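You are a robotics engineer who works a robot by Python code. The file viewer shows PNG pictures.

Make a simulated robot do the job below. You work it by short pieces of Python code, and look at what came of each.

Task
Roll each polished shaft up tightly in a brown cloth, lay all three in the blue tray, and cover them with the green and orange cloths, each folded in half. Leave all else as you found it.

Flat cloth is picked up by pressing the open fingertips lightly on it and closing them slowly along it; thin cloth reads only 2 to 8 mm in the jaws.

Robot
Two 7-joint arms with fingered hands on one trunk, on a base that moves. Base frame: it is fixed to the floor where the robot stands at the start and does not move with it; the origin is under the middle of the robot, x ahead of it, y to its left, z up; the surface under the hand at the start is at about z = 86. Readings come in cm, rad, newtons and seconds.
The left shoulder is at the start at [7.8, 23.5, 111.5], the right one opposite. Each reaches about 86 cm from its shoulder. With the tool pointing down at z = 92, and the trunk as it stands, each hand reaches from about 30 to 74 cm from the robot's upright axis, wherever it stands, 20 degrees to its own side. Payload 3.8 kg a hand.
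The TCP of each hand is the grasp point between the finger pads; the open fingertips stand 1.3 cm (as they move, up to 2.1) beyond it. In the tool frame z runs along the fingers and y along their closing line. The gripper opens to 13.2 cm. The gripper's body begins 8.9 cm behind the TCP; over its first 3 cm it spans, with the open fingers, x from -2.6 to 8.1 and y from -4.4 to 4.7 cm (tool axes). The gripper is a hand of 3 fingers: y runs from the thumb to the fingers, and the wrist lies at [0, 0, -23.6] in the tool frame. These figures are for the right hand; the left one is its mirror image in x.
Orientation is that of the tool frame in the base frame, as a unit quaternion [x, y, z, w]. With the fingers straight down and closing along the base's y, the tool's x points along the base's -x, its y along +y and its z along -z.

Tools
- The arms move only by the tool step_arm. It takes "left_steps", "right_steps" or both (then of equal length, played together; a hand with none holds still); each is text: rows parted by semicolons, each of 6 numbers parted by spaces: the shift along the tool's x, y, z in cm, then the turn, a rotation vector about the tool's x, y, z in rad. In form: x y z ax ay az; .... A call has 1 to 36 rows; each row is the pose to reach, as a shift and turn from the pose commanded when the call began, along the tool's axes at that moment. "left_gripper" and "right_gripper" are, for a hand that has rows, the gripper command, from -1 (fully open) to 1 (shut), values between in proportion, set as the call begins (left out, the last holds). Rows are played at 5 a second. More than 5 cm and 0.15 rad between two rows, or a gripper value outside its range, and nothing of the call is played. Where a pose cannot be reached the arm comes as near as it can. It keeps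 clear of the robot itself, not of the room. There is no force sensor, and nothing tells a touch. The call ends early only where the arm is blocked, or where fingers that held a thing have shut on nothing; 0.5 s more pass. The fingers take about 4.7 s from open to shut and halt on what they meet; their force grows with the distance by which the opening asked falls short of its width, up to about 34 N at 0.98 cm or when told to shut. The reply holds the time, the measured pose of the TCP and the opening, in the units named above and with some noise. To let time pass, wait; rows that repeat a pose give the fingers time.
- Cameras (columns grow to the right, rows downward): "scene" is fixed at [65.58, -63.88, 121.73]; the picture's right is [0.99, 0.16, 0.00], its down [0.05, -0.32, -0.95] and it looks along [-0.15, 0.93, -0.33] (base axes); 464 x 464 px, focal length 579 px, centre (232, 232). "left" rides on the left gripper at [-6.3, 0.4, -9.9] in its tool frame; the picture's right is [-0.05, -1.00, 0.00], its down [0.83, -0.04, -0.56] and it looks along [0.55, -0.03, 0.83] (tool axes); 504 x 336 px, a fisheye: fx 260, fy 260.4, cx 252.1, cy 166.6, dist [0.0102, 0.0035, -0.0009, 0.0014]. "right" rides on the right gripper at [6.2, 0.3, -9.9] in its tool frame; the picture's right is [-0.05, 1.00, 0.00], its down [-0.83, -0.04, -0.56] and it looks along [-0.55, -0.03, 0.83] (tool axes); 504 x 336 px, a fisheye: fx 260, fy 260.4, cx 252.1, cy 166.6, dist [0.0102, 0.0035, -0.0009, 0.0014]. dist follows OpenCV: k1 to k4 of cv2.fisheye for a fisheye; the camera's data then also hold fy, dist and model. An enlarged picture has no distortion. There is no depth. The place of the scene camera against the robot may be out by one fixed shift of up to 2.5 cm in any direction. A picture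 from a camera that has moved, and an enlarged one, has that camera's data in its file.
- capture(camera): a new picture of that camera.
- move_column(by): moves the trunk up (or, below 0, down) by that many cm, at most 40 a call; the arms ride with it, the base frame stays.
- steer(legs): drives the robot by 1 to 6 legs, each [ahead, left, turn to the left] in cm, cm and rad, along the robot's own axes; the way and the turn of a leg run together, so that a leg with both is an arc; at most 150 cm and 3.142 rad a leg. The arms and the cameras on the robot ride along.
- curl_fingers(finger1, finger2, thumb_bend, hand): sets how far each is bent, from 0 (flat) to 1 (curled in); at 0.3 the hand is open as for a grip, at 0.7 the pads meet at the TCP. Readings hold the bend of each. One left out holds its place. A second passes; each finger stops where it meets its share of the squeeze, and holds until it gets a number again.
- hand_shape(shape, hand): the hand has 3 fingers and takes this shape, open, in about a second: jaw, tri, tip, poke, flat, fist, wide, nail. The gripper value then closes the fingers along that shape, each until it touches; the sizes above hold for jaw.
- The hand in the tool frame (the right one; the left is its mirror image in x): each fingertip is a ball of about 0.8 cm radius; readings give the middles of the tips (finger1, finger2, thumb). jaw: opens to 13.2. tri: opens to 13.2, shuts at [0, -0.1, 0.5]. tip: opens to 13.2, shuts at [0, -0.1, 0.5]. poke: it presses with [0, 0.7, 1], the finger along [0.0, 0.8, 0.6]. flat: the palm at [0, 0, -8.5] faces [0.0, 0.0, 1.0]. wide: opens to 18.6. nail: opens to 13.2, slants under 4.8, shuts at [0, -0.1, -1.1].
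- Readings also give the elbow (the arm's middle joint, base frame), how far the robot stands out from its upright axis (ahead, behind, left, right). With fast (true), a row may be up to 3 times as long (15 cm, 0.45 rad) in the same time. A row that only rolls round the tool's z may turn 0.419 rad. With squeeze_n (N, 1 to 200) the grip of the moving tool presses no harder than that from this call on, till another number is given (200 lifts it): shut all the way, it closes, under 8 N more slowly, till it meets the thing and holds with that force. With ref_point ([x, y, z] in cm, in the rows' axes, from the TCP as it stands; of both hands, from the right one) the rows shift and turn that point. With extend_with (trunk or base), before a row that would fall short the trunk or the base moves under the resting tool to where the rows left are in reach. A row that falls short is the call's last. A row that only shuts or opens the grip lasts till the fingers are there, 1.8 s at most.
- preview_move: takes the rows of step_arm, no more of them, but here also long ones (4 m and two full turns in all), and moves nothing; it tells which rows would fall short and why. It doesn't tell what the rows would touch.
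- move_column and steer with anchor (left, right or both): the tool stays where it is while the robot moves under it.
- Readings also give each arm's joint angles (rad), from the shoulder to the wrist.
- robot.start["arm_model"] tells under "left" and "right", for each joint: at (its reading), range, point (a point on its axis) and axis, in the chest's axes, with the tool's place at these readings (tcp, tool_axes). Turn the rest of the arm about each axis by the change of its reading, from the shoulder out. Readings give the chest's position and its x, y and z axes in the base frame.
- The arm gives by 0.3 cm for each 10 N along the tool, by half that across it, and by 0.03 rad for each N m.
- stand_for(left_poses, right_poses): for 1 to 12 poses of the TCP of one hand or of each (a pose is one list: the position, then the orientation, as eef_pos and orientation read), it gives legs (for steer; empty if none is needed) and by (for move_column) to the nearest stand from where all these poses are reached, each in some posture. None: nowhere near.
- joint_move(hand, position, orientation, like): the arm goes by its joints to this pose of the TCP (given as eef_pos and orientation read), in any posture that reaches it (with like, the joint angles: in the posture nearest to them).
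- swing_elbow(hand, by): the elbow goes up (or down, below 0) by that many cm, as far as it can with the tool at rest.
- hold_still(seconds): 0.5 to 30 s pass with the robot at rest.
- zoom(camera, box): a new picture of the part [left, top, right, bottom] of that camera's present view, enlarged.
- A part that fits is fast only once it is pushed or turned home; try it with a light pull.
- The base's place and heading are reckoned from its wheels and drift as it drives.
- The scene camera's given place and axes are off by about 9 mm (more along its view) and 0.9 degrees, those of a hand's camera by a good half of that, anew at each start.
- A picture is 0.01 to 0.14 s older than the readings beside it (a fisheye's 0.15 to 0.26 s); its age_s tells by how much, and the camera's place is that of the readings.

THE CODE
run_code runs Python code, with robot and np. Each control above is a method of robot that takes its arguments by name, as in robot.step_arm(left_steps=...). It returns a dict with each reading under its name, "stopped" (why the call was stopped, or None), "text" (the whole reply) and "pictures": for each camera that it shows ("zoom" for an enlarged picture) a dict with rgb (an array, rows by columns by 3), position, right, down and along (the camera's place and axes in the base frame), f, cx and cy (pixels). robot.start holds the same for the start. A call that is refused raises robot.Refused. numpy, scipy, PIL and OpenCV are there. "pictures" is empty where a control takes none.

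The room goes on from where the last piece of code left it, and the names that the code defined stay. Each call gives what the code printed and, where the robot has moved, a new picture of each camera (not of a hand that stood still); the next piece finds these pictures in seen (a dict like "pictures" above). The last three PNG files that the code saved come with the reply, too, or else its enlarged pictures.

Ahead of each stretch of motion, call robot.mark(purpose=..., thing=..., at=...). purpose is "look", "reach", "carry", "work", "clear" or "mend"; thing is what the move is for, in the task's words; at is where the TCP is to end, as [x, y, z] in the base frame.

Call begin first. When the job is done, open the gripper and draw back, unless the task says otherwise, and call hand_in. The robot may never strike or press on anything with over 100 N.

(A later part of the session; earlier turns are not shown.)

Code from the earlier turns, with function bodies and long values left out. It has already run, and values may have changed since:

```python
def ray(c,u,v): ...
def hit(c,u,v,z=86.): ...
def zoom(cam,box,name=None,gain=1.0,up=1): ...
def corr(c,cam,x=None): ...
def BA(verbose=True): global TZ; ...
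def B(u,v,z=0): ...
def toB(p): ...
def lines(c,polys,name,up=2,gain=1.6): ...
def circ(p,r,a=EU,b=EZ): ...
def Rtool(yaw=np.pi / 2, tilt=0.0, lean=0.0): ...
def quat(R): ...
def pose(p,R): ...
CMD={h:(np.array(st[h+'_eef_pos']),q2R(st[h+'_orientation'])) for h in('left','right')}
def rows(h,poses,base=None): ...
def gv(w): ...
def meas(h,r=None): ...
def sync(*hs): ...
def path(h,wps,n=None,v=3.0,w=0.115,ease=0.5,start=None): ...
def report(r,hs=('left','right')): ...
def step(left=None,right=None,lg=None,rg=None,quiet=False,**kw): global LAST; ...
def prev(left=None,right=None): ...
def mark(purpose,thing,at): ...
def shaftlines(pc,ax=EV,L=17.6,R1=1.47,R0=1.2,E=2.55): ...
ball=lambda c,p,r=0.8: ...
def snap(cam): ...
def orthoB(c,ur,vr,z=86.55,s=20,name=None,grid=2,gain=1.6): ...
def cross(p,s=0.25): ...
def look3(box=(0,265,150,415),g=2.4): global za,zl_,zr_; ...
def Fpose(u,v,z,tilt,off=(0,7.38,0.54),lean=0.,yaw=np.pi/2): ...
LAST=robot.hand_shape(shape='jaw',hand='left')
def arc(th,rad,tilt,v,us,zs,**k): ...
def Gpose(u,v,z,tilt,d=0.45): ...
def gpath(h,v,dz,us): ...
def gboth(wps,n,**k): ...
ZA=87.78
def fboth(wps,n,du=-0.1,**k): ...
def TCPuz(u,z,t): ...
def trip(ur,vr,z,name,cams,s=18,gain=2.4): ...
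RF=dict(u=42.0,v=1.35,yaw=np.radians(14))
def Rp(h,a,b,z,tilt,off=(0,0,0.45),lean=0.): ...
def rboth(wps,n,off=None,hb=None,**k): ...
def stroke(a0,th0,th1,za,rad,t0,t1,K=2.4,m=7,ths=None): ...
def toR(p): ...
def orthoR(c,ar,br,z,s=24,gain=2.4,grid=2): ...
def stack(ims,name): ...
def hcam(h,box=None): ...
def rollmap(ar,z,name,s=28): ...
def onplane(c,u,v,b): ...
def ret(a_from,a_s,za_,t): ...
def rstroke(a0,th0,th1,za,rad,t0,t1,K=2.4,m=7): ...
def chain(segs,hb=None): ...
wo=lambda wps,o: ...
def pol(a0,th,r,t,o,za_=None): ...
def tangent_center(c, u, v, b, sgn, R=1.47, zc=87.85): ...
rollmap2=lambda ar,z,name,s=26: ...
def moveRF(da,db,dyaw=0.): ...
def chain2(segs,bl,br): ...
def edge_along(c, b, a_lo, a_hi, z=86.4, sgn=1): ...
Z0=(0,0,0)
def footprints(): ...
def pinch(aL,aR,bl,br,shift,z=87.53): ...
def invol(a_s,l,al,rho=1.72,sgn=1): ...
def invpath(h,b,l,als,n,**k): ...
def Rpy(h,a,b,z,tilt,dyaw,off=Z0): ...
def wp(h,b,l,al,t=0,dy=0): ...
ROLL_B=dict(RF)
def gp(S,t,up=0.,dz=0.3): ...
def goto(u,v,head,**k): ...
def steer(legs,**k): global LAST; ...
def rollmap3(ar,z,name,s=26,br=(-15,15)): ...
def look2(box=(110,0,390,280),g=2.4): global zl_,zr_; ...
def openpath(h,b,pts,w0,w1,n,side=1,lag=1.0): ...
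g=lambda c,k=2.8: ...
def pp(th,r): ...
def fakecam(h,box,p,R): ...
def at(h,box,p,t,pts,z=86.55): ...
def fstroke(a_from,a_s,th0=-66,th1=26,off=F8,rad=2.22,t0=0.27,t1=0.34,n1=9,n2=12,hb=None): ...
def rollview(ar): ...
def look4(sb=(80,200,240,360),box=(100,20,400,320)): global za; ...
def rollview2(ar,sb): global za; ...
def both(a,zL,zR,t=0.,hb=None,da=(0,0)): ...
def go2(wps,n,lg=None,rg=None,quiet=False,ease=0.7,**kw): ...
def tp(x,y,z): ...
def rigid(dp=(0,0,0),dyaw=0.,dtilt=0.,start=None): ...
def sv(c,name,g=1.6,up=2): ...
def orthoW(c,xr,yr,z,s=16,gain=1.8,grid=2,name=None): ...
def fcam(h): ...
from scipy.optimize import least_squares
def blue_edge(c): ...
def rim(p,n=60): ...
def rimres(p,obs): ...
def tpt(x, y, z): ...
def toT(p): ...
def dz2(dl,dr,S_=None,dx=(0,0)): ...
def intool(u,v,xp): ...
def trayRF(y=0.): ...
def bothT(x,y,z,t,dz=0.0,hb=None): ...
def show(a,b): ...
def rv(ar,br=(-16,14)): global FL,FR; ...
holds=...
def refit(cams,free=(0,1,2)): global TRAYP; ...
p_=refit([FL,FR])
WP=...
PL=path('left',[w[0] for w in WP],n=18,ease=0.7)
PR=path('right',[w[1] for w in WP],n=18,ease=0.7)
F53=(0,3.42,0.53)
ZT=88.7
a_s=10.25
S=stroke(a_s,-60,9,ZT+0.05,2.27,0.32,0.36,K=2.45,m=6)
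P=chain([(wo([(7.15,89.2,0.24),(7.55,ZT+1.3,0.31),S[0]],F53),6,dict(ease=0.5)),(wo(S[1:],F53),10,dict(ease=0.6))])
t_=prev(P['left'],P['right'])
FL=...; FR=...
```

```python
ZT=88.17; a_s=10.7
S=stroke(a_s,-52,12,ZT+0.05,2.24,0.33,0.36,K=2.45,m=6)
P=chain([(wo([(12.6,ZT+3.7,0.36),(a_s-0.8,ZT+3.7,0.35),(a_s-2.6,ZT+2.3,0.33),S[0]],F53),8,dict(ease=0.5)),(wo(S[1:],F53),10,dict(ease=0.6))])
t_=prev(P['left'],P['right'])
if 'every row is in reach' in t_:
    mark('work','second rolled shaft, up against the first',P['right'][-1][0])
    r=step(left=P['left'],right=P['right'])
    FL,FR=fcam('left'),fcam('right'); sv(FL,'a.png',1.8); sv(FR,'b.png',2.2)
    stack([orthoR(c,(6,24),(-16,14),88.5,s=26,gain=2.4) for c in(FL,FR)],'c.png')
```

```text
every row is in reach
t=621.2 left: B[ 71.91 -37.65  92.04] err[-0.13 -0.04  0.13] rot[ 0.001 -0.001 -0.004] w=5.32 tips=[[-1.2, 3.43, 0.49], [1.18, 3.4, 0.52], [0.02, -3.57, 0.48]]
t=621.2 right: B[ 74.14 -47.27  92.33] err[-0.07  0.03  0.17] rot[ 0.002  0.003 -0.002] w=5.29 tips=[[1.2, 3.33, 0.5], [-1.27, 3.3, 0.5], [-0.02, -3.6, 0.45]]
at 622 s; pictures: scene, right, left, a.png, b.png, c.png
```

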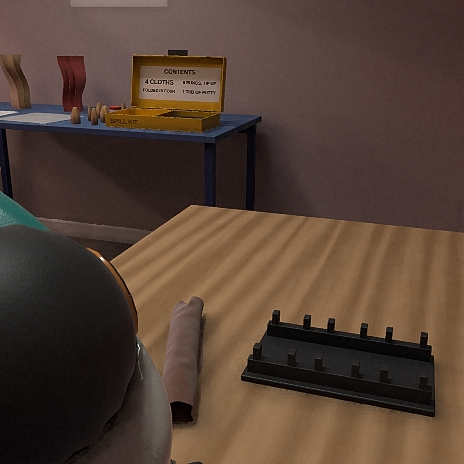

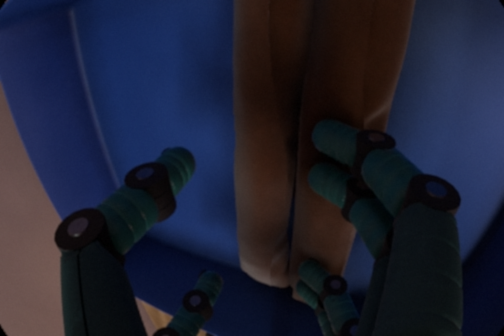

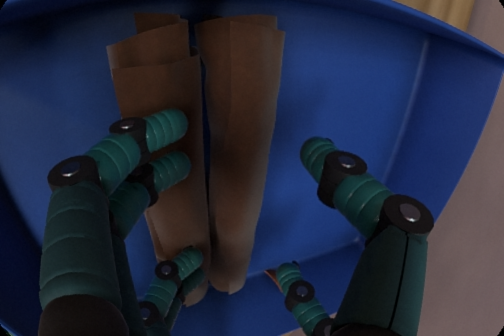

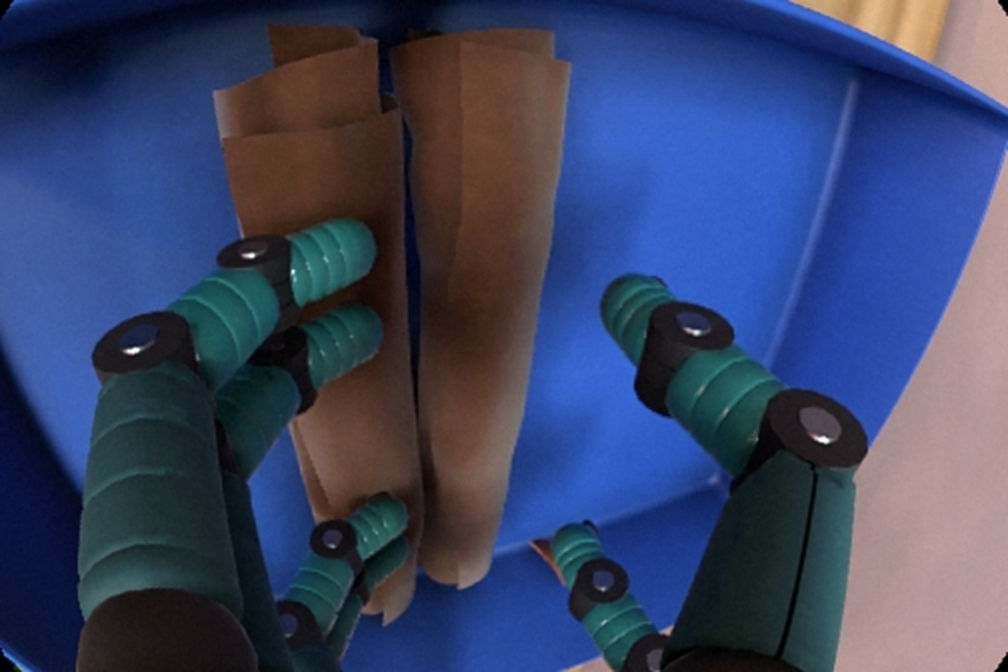

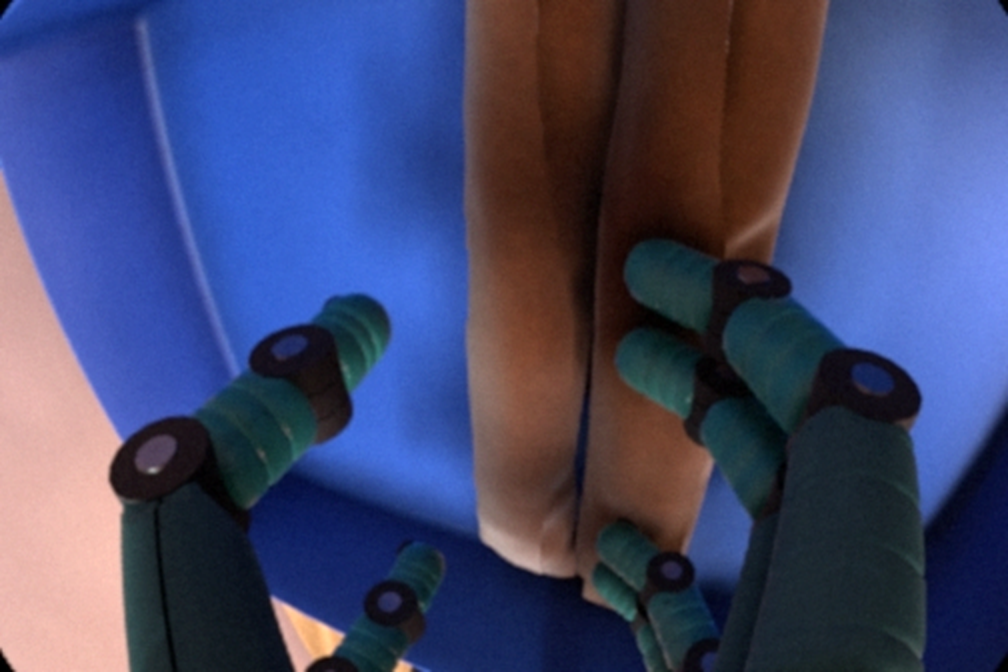

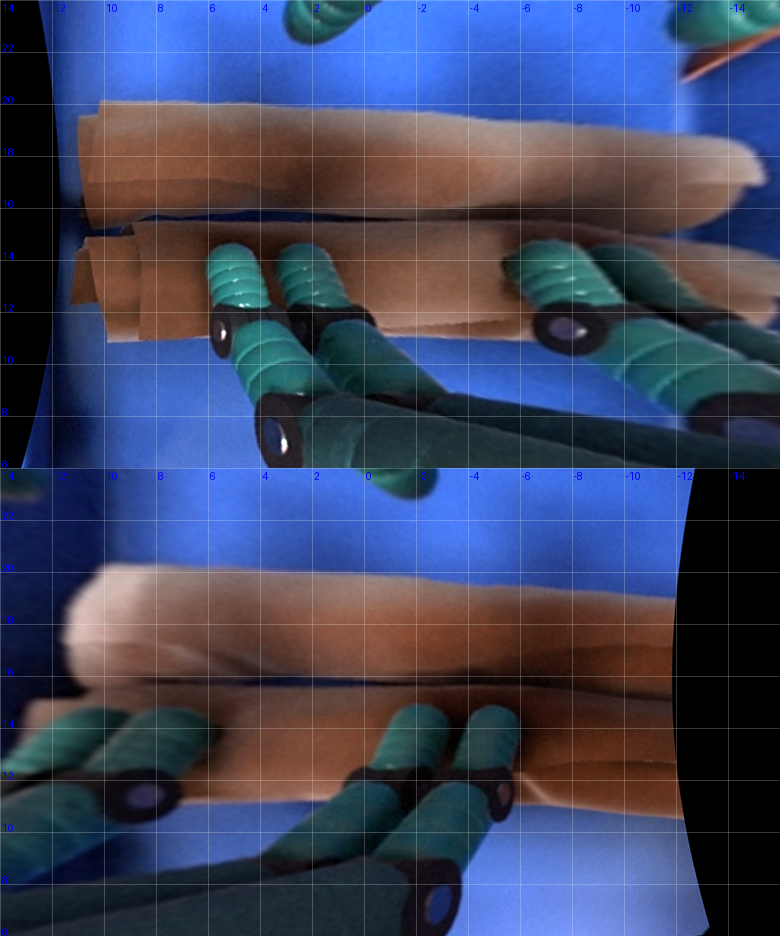

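```python
mark('clear','second rolled shaft in the blue tray',bothT(3,0,99,0.1)[1][0])
P=chain([([(13.8,ZT+4.2,0.35,F53),(12.5,98.0,0.25,Z0),(3.5,99.0,0.1,Z0)],12,dict(ease=0.7))])
r=step(left=P['left'],right=P['right'],quiet=True)
FL,FR=fcam('left'),fcam('right')
stack([orthoR(c,(4,24),(-17,15),88.5,s=24,gain=2.2) for c in(FL,FR)],'c.png')
mark('reach','third rolled shaft',B(53.2,-0.4,87.9))
r=steer([[0.8,45,0]])
RF.update(ROLL_B); moveRF(-0.9,0,0)
FL,FR=fcam('left'),fcam('right')
stack([orthoR(c,(-7,9),(-16,16),ZA+0.3,s=28,gain=2.0) for c in(FL,FR)],'a.png')
zoom('scene',(140,360,210,430),'b.png',3.5,1.8)
```

```text
None [-8.38, -12.33, 0.038] [ -6.25 -13.53   0.  ]
left [50.61  2.84 98.79]
right [52.79 -6.86 99.02]
at 632 s; pictures: scene, right, left, c.png, a.png, b.png
```

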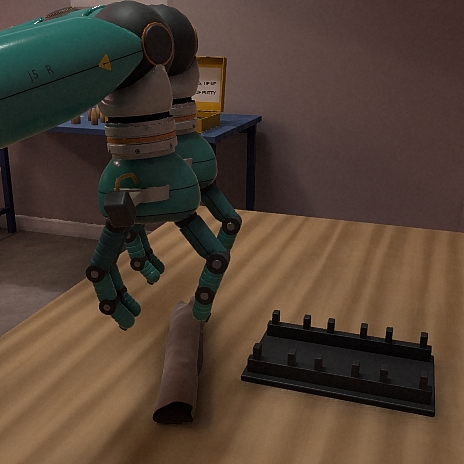

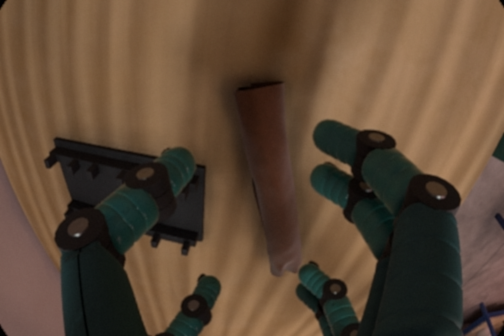

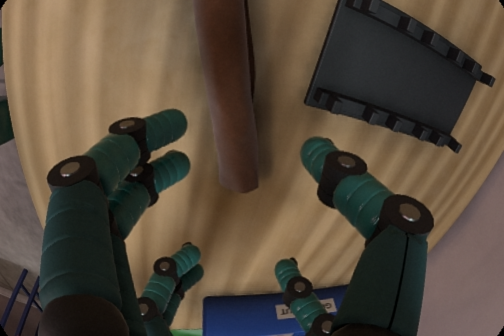

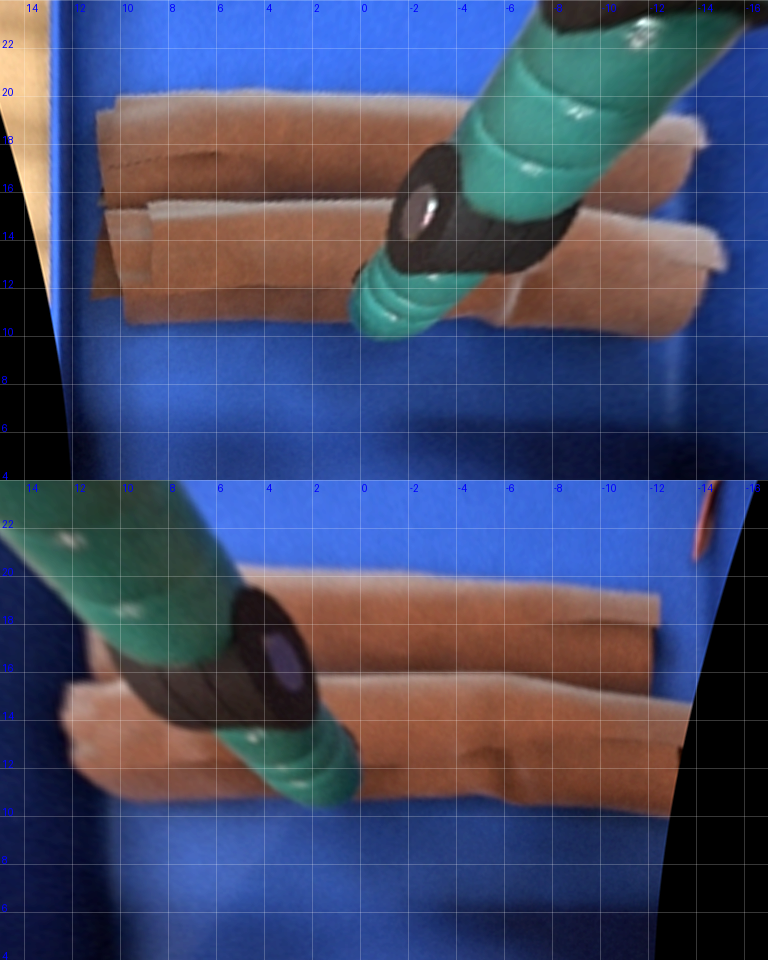

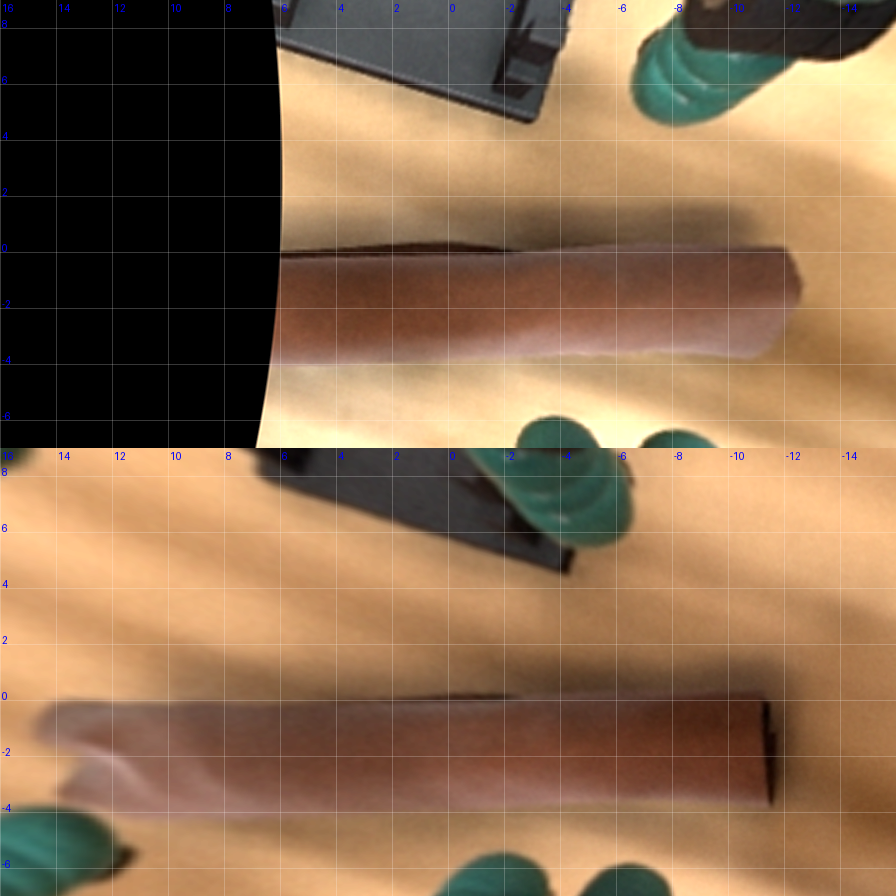

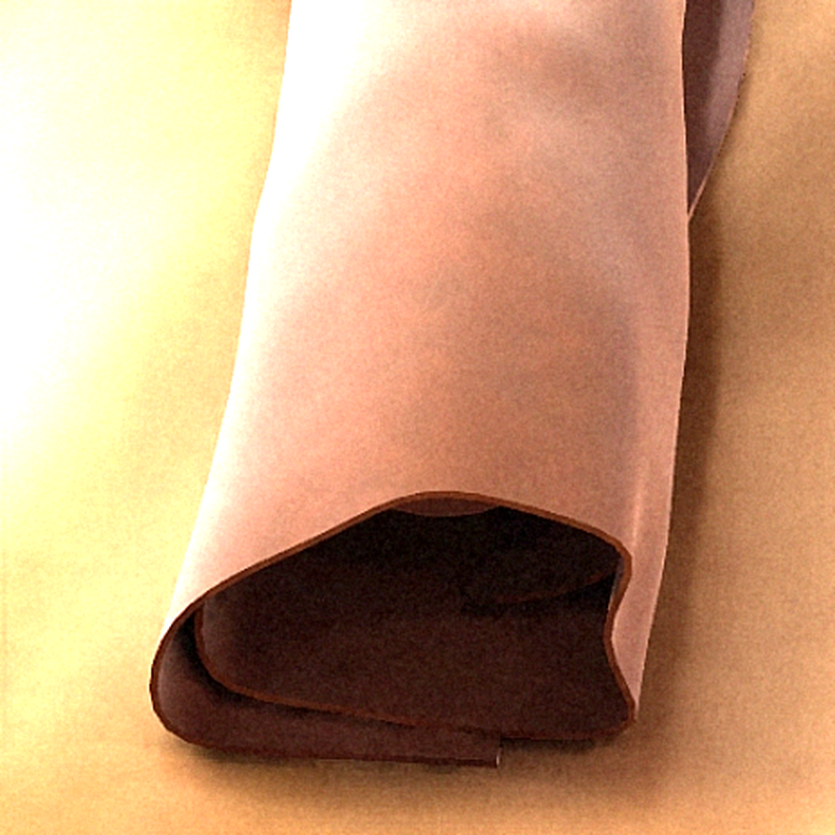

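```python
cs=corr(zoom('scene',(140,360,210,430)),'scene')
e0=toR(hit(cs,450/1.8,730/1.8,86.6)); e1=toR(hit(cs,450/1.8,517/1.8,86.75)); print(e0,e1)
depth=e1[1]-e0[1]; bs=-11.5+depth+8.8; print(depth,bs)
moveRF(-1.85,float(np.clip(bs,0,1.5)),0.025)
WP=[both(0.3,95.5,95.7,0.04),both(0,91.6,91.8,0.0)]
r=go2(WP,n=9,lg=gv(6.6),rg=gv(6.6))
rv((-7,7),(-15,15))
```

```text
[ -1.1166081  -11.56621662  86.6       ] [-1.37339878 -8.78210274 86.75      ]
2.784113875796674 0.08411387579667462
t=634.1 left: B[48.08  8.38 91.34] err[-0.03  0.09 -0.01] rot[ 0.    -0.003  0.001] w=6.49 tips=[[-1.17, 4.07, 0.52], [1.18, 4.0, 0.63], [0.05, -4.15, 0.36]]
t=634.1 right: B[51.56 -0.98 91.8 ] err[ 0.03  0.05 -0.  ] rot[-0.004 -0.005 -0.002] w=6.54 tips=[[1.21, 4.07, 0.41], [-1.21, 3.99, 0.5], [0.0, -4.22, 0.41]]
at 634 s; pictures: scene, right, left, a.png, b.png, c.png
```

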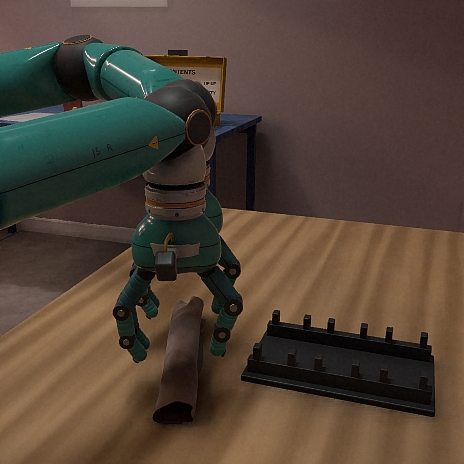

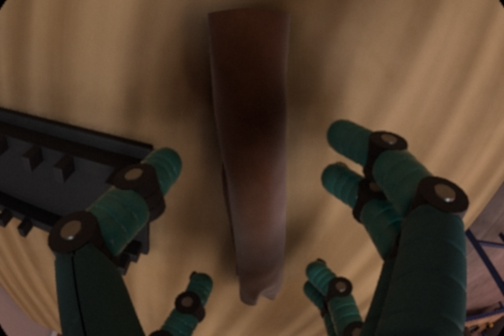

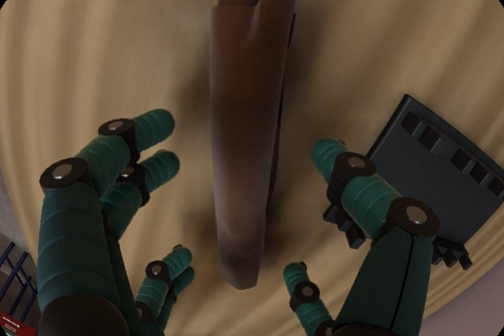

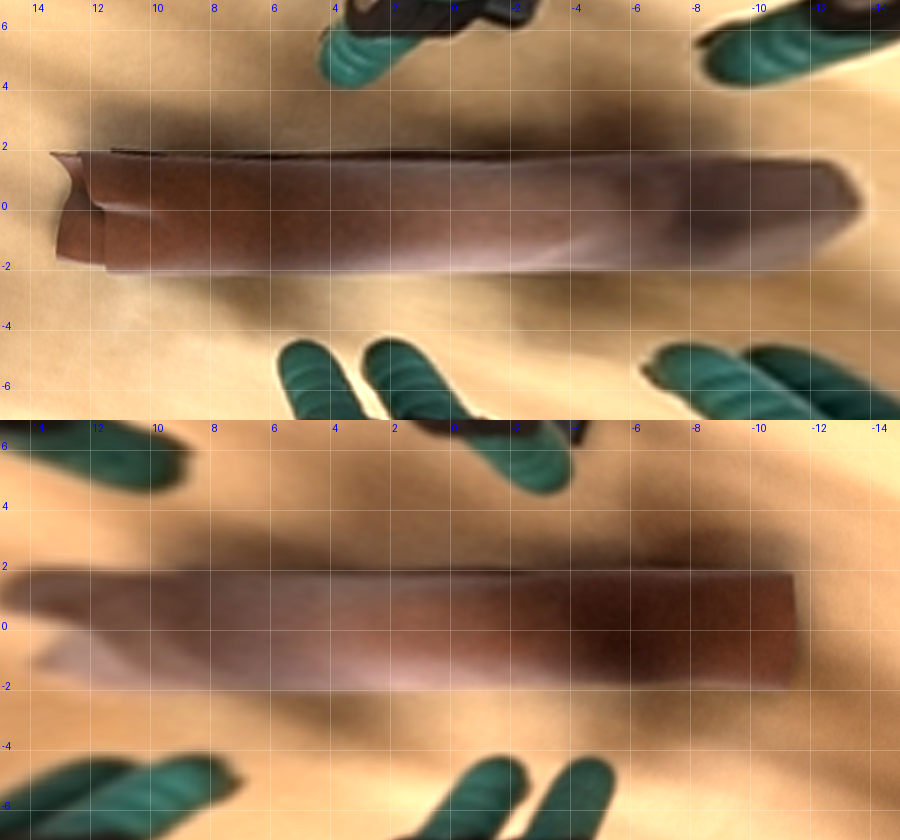

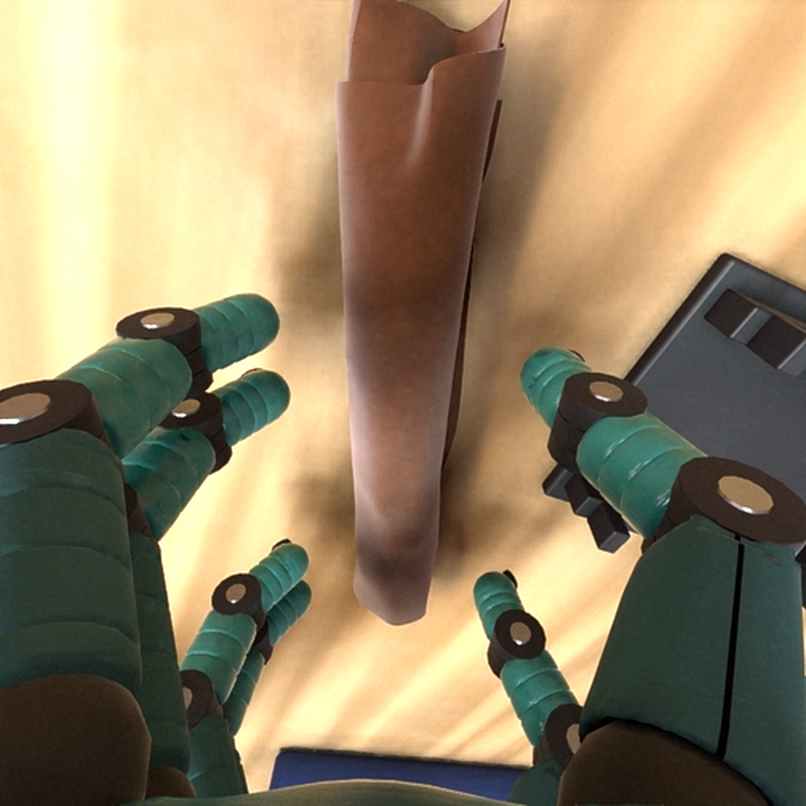

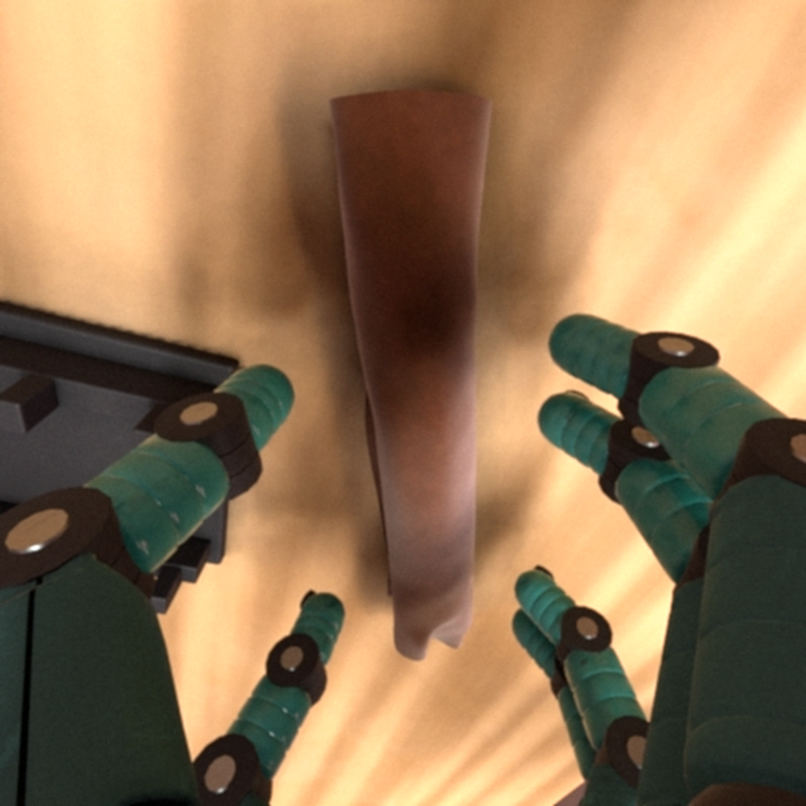

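```python
moveRF(-0.05,0.3,0.005)
G=both(0,87.62,87.87)
go2([both(0,90,90.2),G],n=6,ease=0.9,quiet=True)
r=go2([G],n=11,lg=gv(1.0),rg=gv(1.0),squeeze_n=30)
mark('carry','third rolled shaft into the blue tray',tpt(6.6,-5.5,88.3))
r=go2([both(-0.3,91.3,91.55,0.0)],n=5,ease=0.9)
FL,FR=fcam('left'),fcam('right'); sv(FL,'a.png',1.8); sv(FR,'b.png',2.2)
zoom('scene',(110,300,240,430),'c.png',2.5,1.8)
```

```text
t=638.8 left: B[47.87  8.56 87.38] err[-0.06  0.01  0.01] rot[-0.002  0.001  0.001] w=2.33 tips=[[-1.21, 2.06, 0.59], [1.19, 2.02, 0.57], [-0.01, -2.07, 0.36]]
t=638.8 right: B[51.4  -0.67 87.88] err[-0.01  0.08  0.01] rot[ 0.002 -0.001  0.001] w=2.39 tips=[[1.12, 2.03, 0.56], [-1.12, 2.23, 0.58], [0.05, -2.1, 0.44]]
t=640.5 left: B[47.7   8.53 91.03] err[ 0.05  0.09 -0.02] rot[-0.001 -0.002  0.003] w=2.33 tips=[[-1.21, 2.06, 0.59], [1.19, 2.02, 0.57], [0.04, -1.95, 0.27]]
t=640.5 right: B[51.19 -0.77 91.53] err[ 0.07  0.09 -0.02] rot[ 0.002 -0.004  0.003] w=2.39 tips=[[1.12, 2.03, 0.56], [-1.12, 2.23, 0.58], [0.05, -2.1, 0.44]]
at 642 s; pictures: scene, right, left, a.png, b.png, c.png
```

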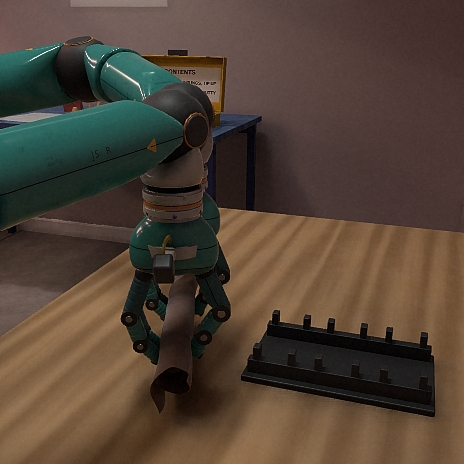

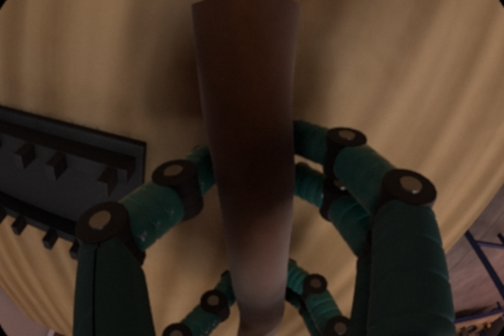

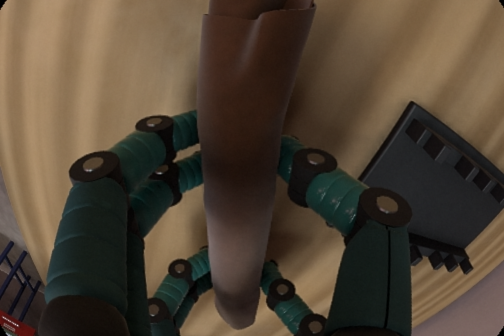

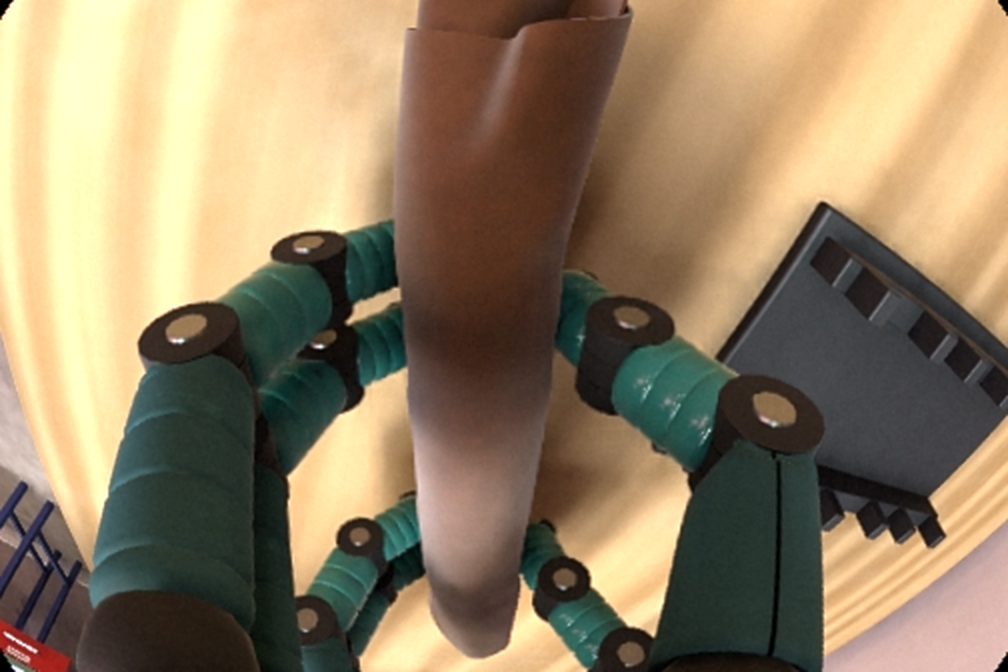

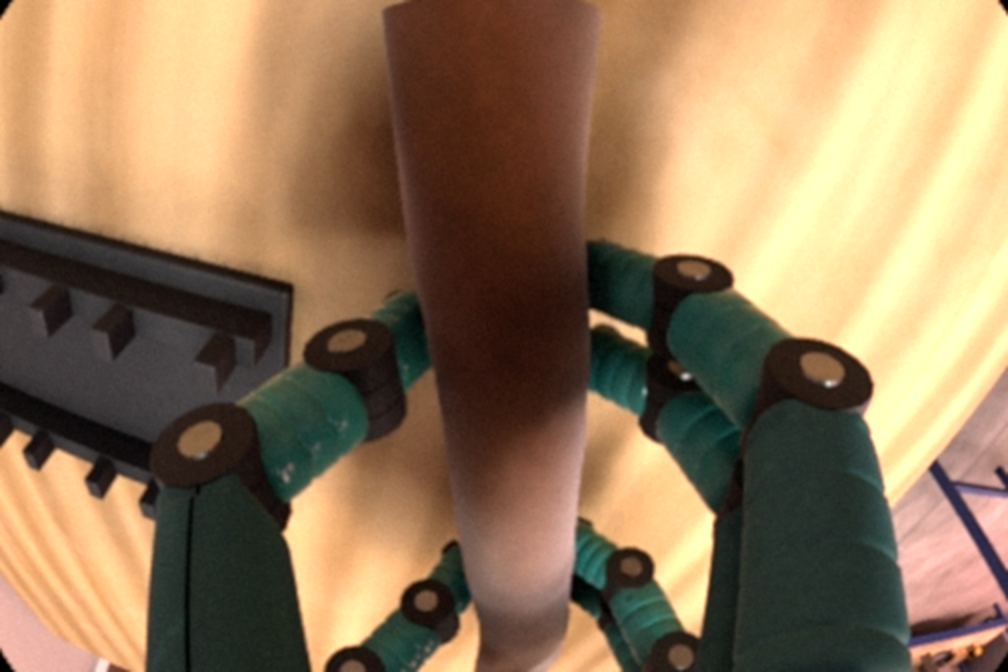

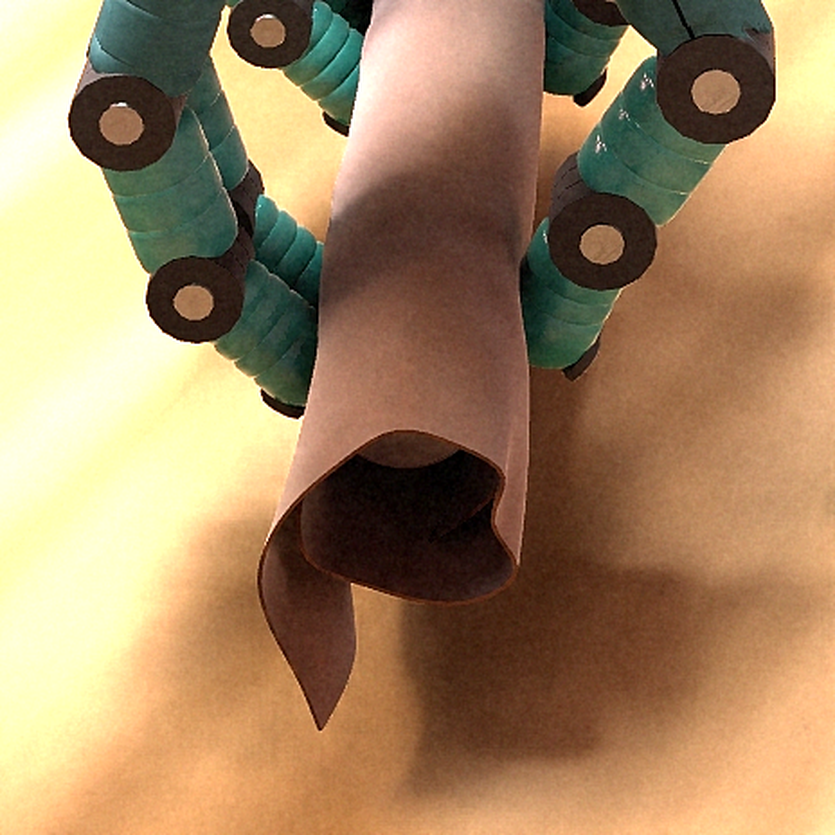

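```python
trayRF(-0.55)
bnow=np.array(LAST['robot x, y, heading']); btar=np.array([-8.3,-56.2,bnow[2]])
sh=np.array([bnow[0]-btar[0],bnow[1]-btar[1],0])
T_=bothT(4.5,0,101.2,0.0,-0.2); T_=tuple((p+sh,R_) for p,R_ in T_)
M_=rigid((0,-0.5,4.0),-0.03,0)
PL=path('left',[M_[0],T_[0]],n=11,ease=0.9); PR=path('right',[M_[1],T_[1]],n=11,ease=0.9)
t_=prev(PL,PR)
if 'every row is in reach' in t_:
    r=step(PL,PR)
    if holds():
        q=toB(np.array([btar[0],btar[1],0])); leg=goto(q[0],q[1],btar[2]); leg[1]*=1.02; print(leg)
        r=steer([leg])
        print(r['left_grip_width'],r['right_grip_width'],toT(CMD['left'][0]),toT(CMD['right'][0]))
    FL,FR=fcam('left'),fcam('right'); p_=refit([FL,FR])
    lines(FL,[rim(p_)],'a.png',2,1.8); lines(FR,[rim(p_)],'b.png',2,1.8)
```

```text
every row is in reach
t=644.4 left: B[ 53.08   1.29 100.74] err[ 0.03  0.1  -0.01] rot[0.001 0.004 0.005] w=2.3 tips=[[-1.21, 2.06, 0.59], [1.19, 2.02, 0.57], [0.04, -1.95, 0.27]]
t=644.4 right: B[ 55.25  -8.4  101.19] err[ 0.04  0.1  -0.01] rot[0.001 0.004 0.005] w=2.39 tips=[[1.12, 2.03, 0.56], [-1.12, 2.23, 0.58], [0.05, -2.1, 0.44]]
[33. 19. 13.] [26. 12.  6.]
[-1.6755957622603597, -44.7454455057349, 0.0]
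None [-8.28, -56.06, 0.035] [  0.99 -56.66   0.  ]
left [ 60.38 -42.61 100.64]
right [ 62.54 -52.26 101.15]
2.2 2.3 [  4.37706626   3.91391429 100.64      ] [  4.48581165  -5.97136135 101.15      ]
fit [ 66.785 -55.381   0.051  18.68   14.018  94.962] was [ 66.577 -55.18    0.046  18.68   14.018  94.962] 459 1062
at 658 s; pictures: scene, right, left, a.png, b.png
```

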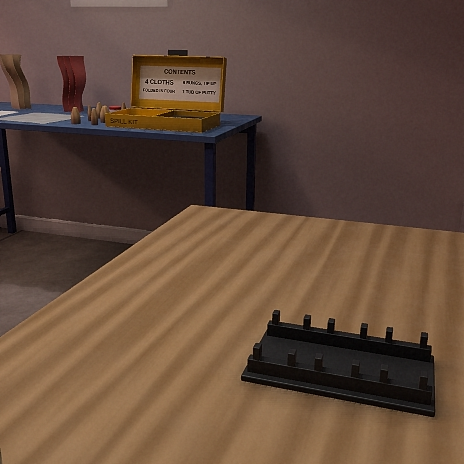

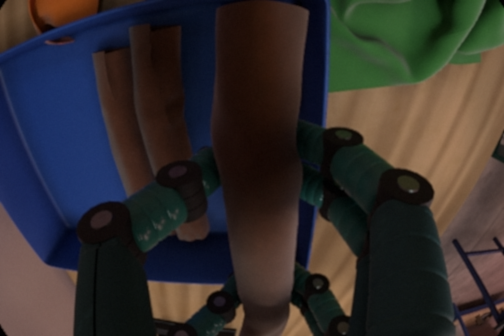

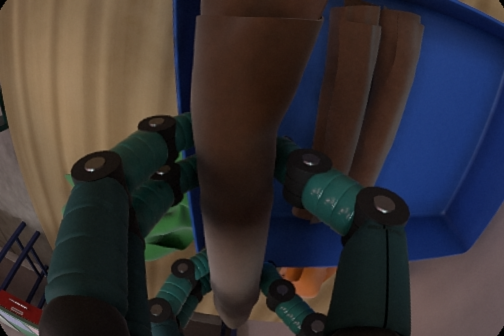

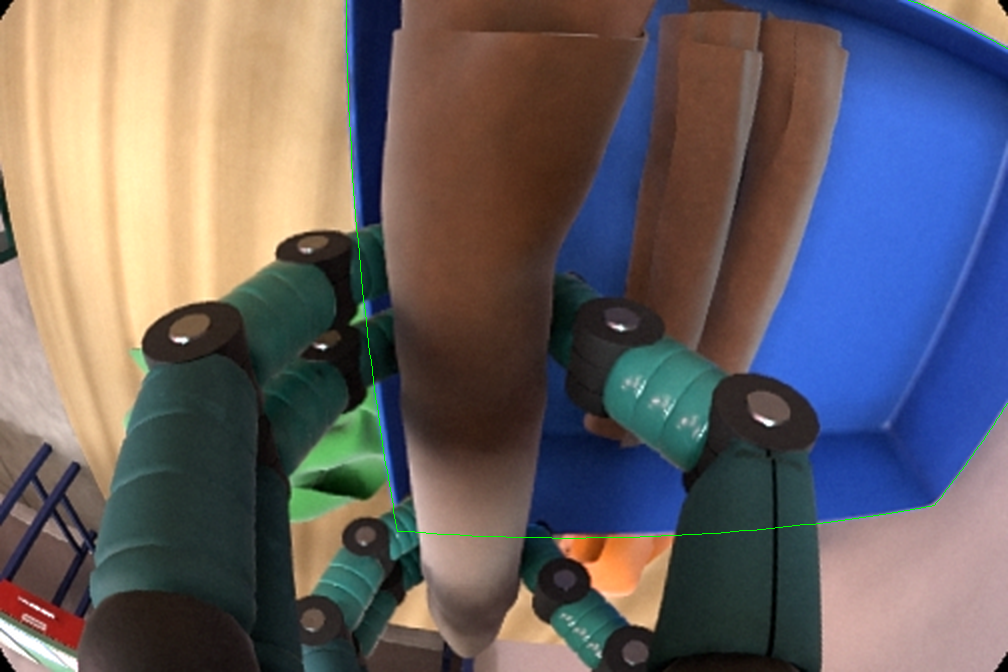

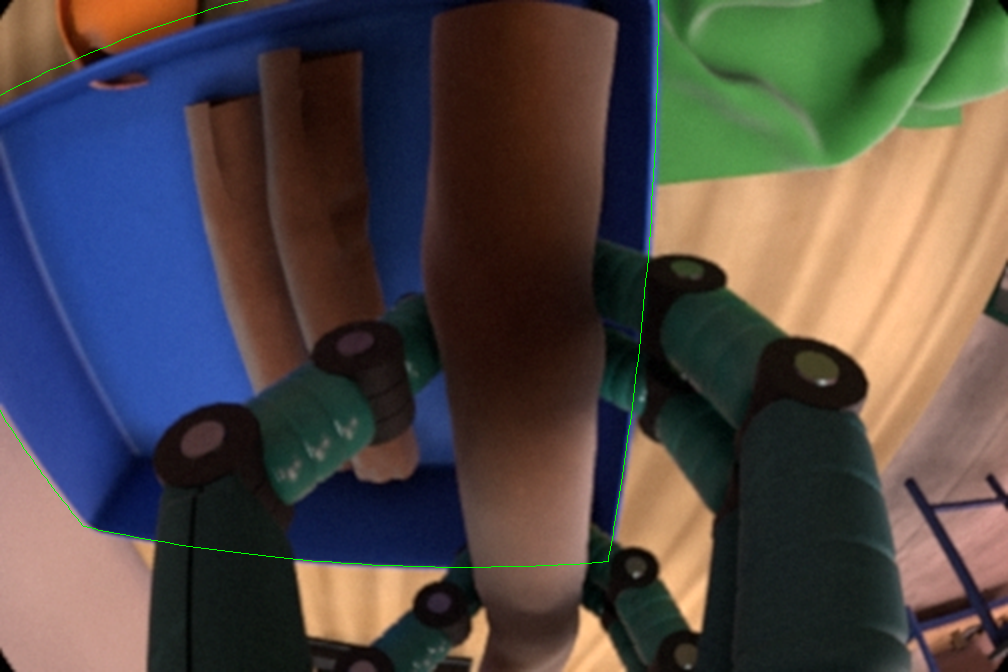

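```python
OB=[(np.array(c['position']),np.array([ray(c,u,v) for u,v in blue_edge(c)])) for c in(FL,FR)]
s_=least_squares(rimres,[66.3,-54.9,0.048,18.2,13.55,95.3],args=(OB,),loss='cauchy',f_scale=0.3)
s_=least_squares(rimres,s_.x,args=(OB,),loss='cauchy',f_scale=0.1); print(s_.x.round(3),(np.abs(s_.fun)<0.15).sum())
lines(FL,[rim(s_.x)],'a.png',2,1.8); lines(FR,[rim(s_.x)],'b.png',2,1.8)
TRAYP=s_.x; trayRF(0)
stack([orthoR(c,(-3,22),(-16,16),88.4,s=20,gain=2.2) for c in(FL,FR)],'c.png')
print(toT(CMD['left'][0]),toT(CMD['right'][0]))
print('B right end',toT(hit(FR,255,1,102.0)),toT(hit(FR,217,8,101.7)),toT(hit(FR,308,9,101.7)),'left outer',toT(hit(FL,198,15,102.3)),toT(hit(FL,322,17,102.3)))
```

```text
[ 66.398 -55.223   0.049  18.315  13.847  94.902] 481
[  4.20783017   3.99872881 100.64      ] [  4.28065432  -5.88687671 101.15      ]
B right end [  3.77678083 -12.5573169  102.        ] [  5.00033115 -12.4318678  101.7       ] [  2.08087825 -12.28535045 101.7       ] left outer [  2.5243262   10.11317591 102.3       ] [  6.50742529  10.29447901 102.3       ]
at 658 s; pictures: a.png, b.png, c.png
```

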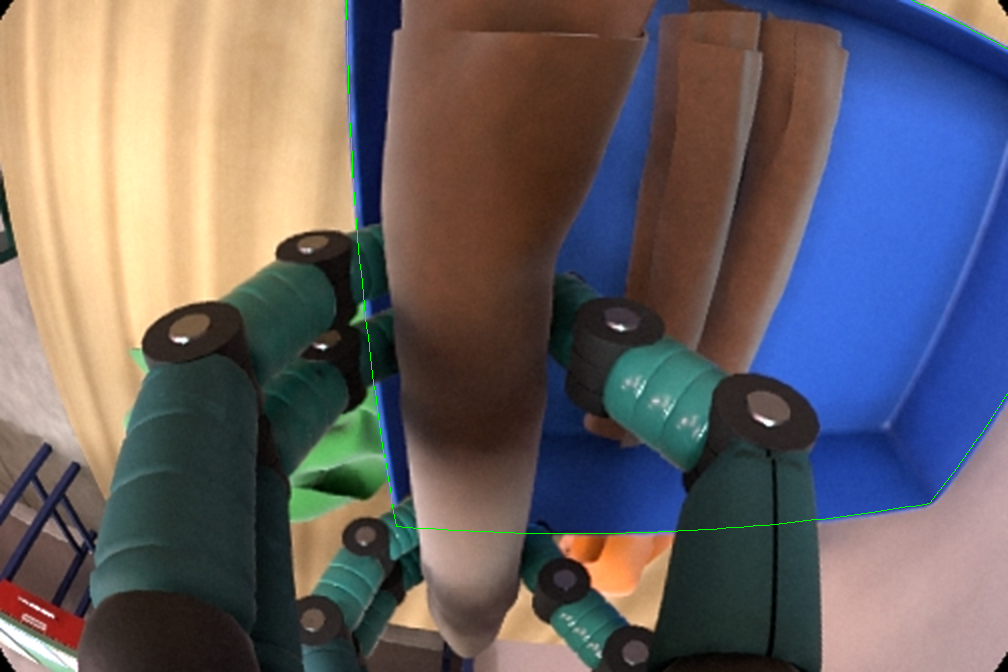

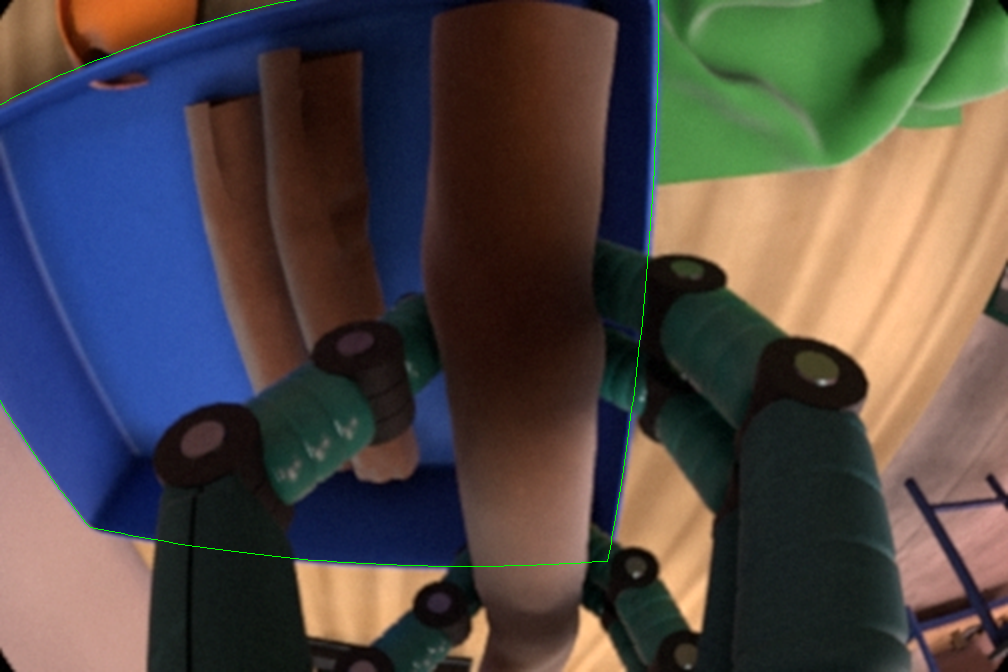

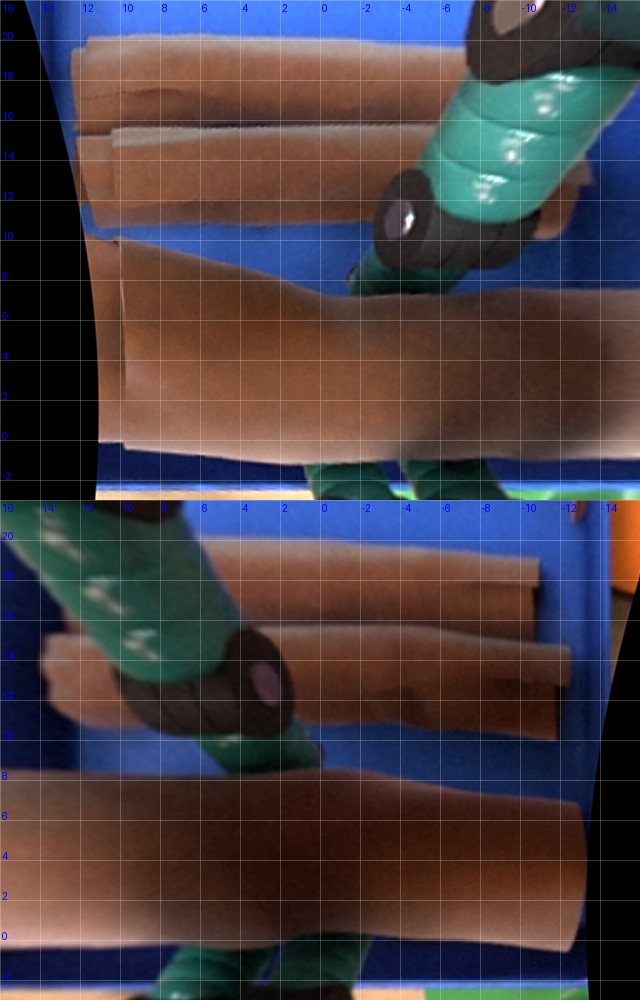

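```python
trayRF(-0.5)
WP=[bothT(7.0,0,98.0,0.0,-0.2),bothT(8.2,0,93.2,0.0,-0.2),bothT(7.7,0,90.3,0.0,-0.2),bothT(6.75,0,88.35,0.0,-0.2)]
PL=path('left',[w[0] for w in WP],n=16,ease=0.8); PR=path('right',[w[1] for w in WP],n=16,ease=0.8)
t_=prev(PL,PR)
if 'every row is in reach' in t_:
    r=step(PL,PR)
    FL,FR=fcam('left'),fcam('right'); sv(FL,'a.png',2.2); sv(FR,'b.png',2.6)
```

```text
every row is in reach
t=662.0 left: B[ 62.71 -41.66  87.95] err[ 0.04 -0.03  0.05] rot[ 0.    -0.003 -0.004] w=2.19 tips=[[-1.24, 1.97, 0.66], [1.11, 1.99, 0.54], [0.02, -1.53, 0.2]]
t=662.0 right: B[ 64.92 -51.26  88.45] err[0.06 0.04 0.1 ] rot[ 0.003 -0.006 -0.001] w=2.3 tips=[[1.19, 1.86, 0.56], [-1.12, 2.23, 0.58], [-0.03, -1.91, 0.33]]
at 662 s; pictures: scene, right, left, a.png, b.png
```

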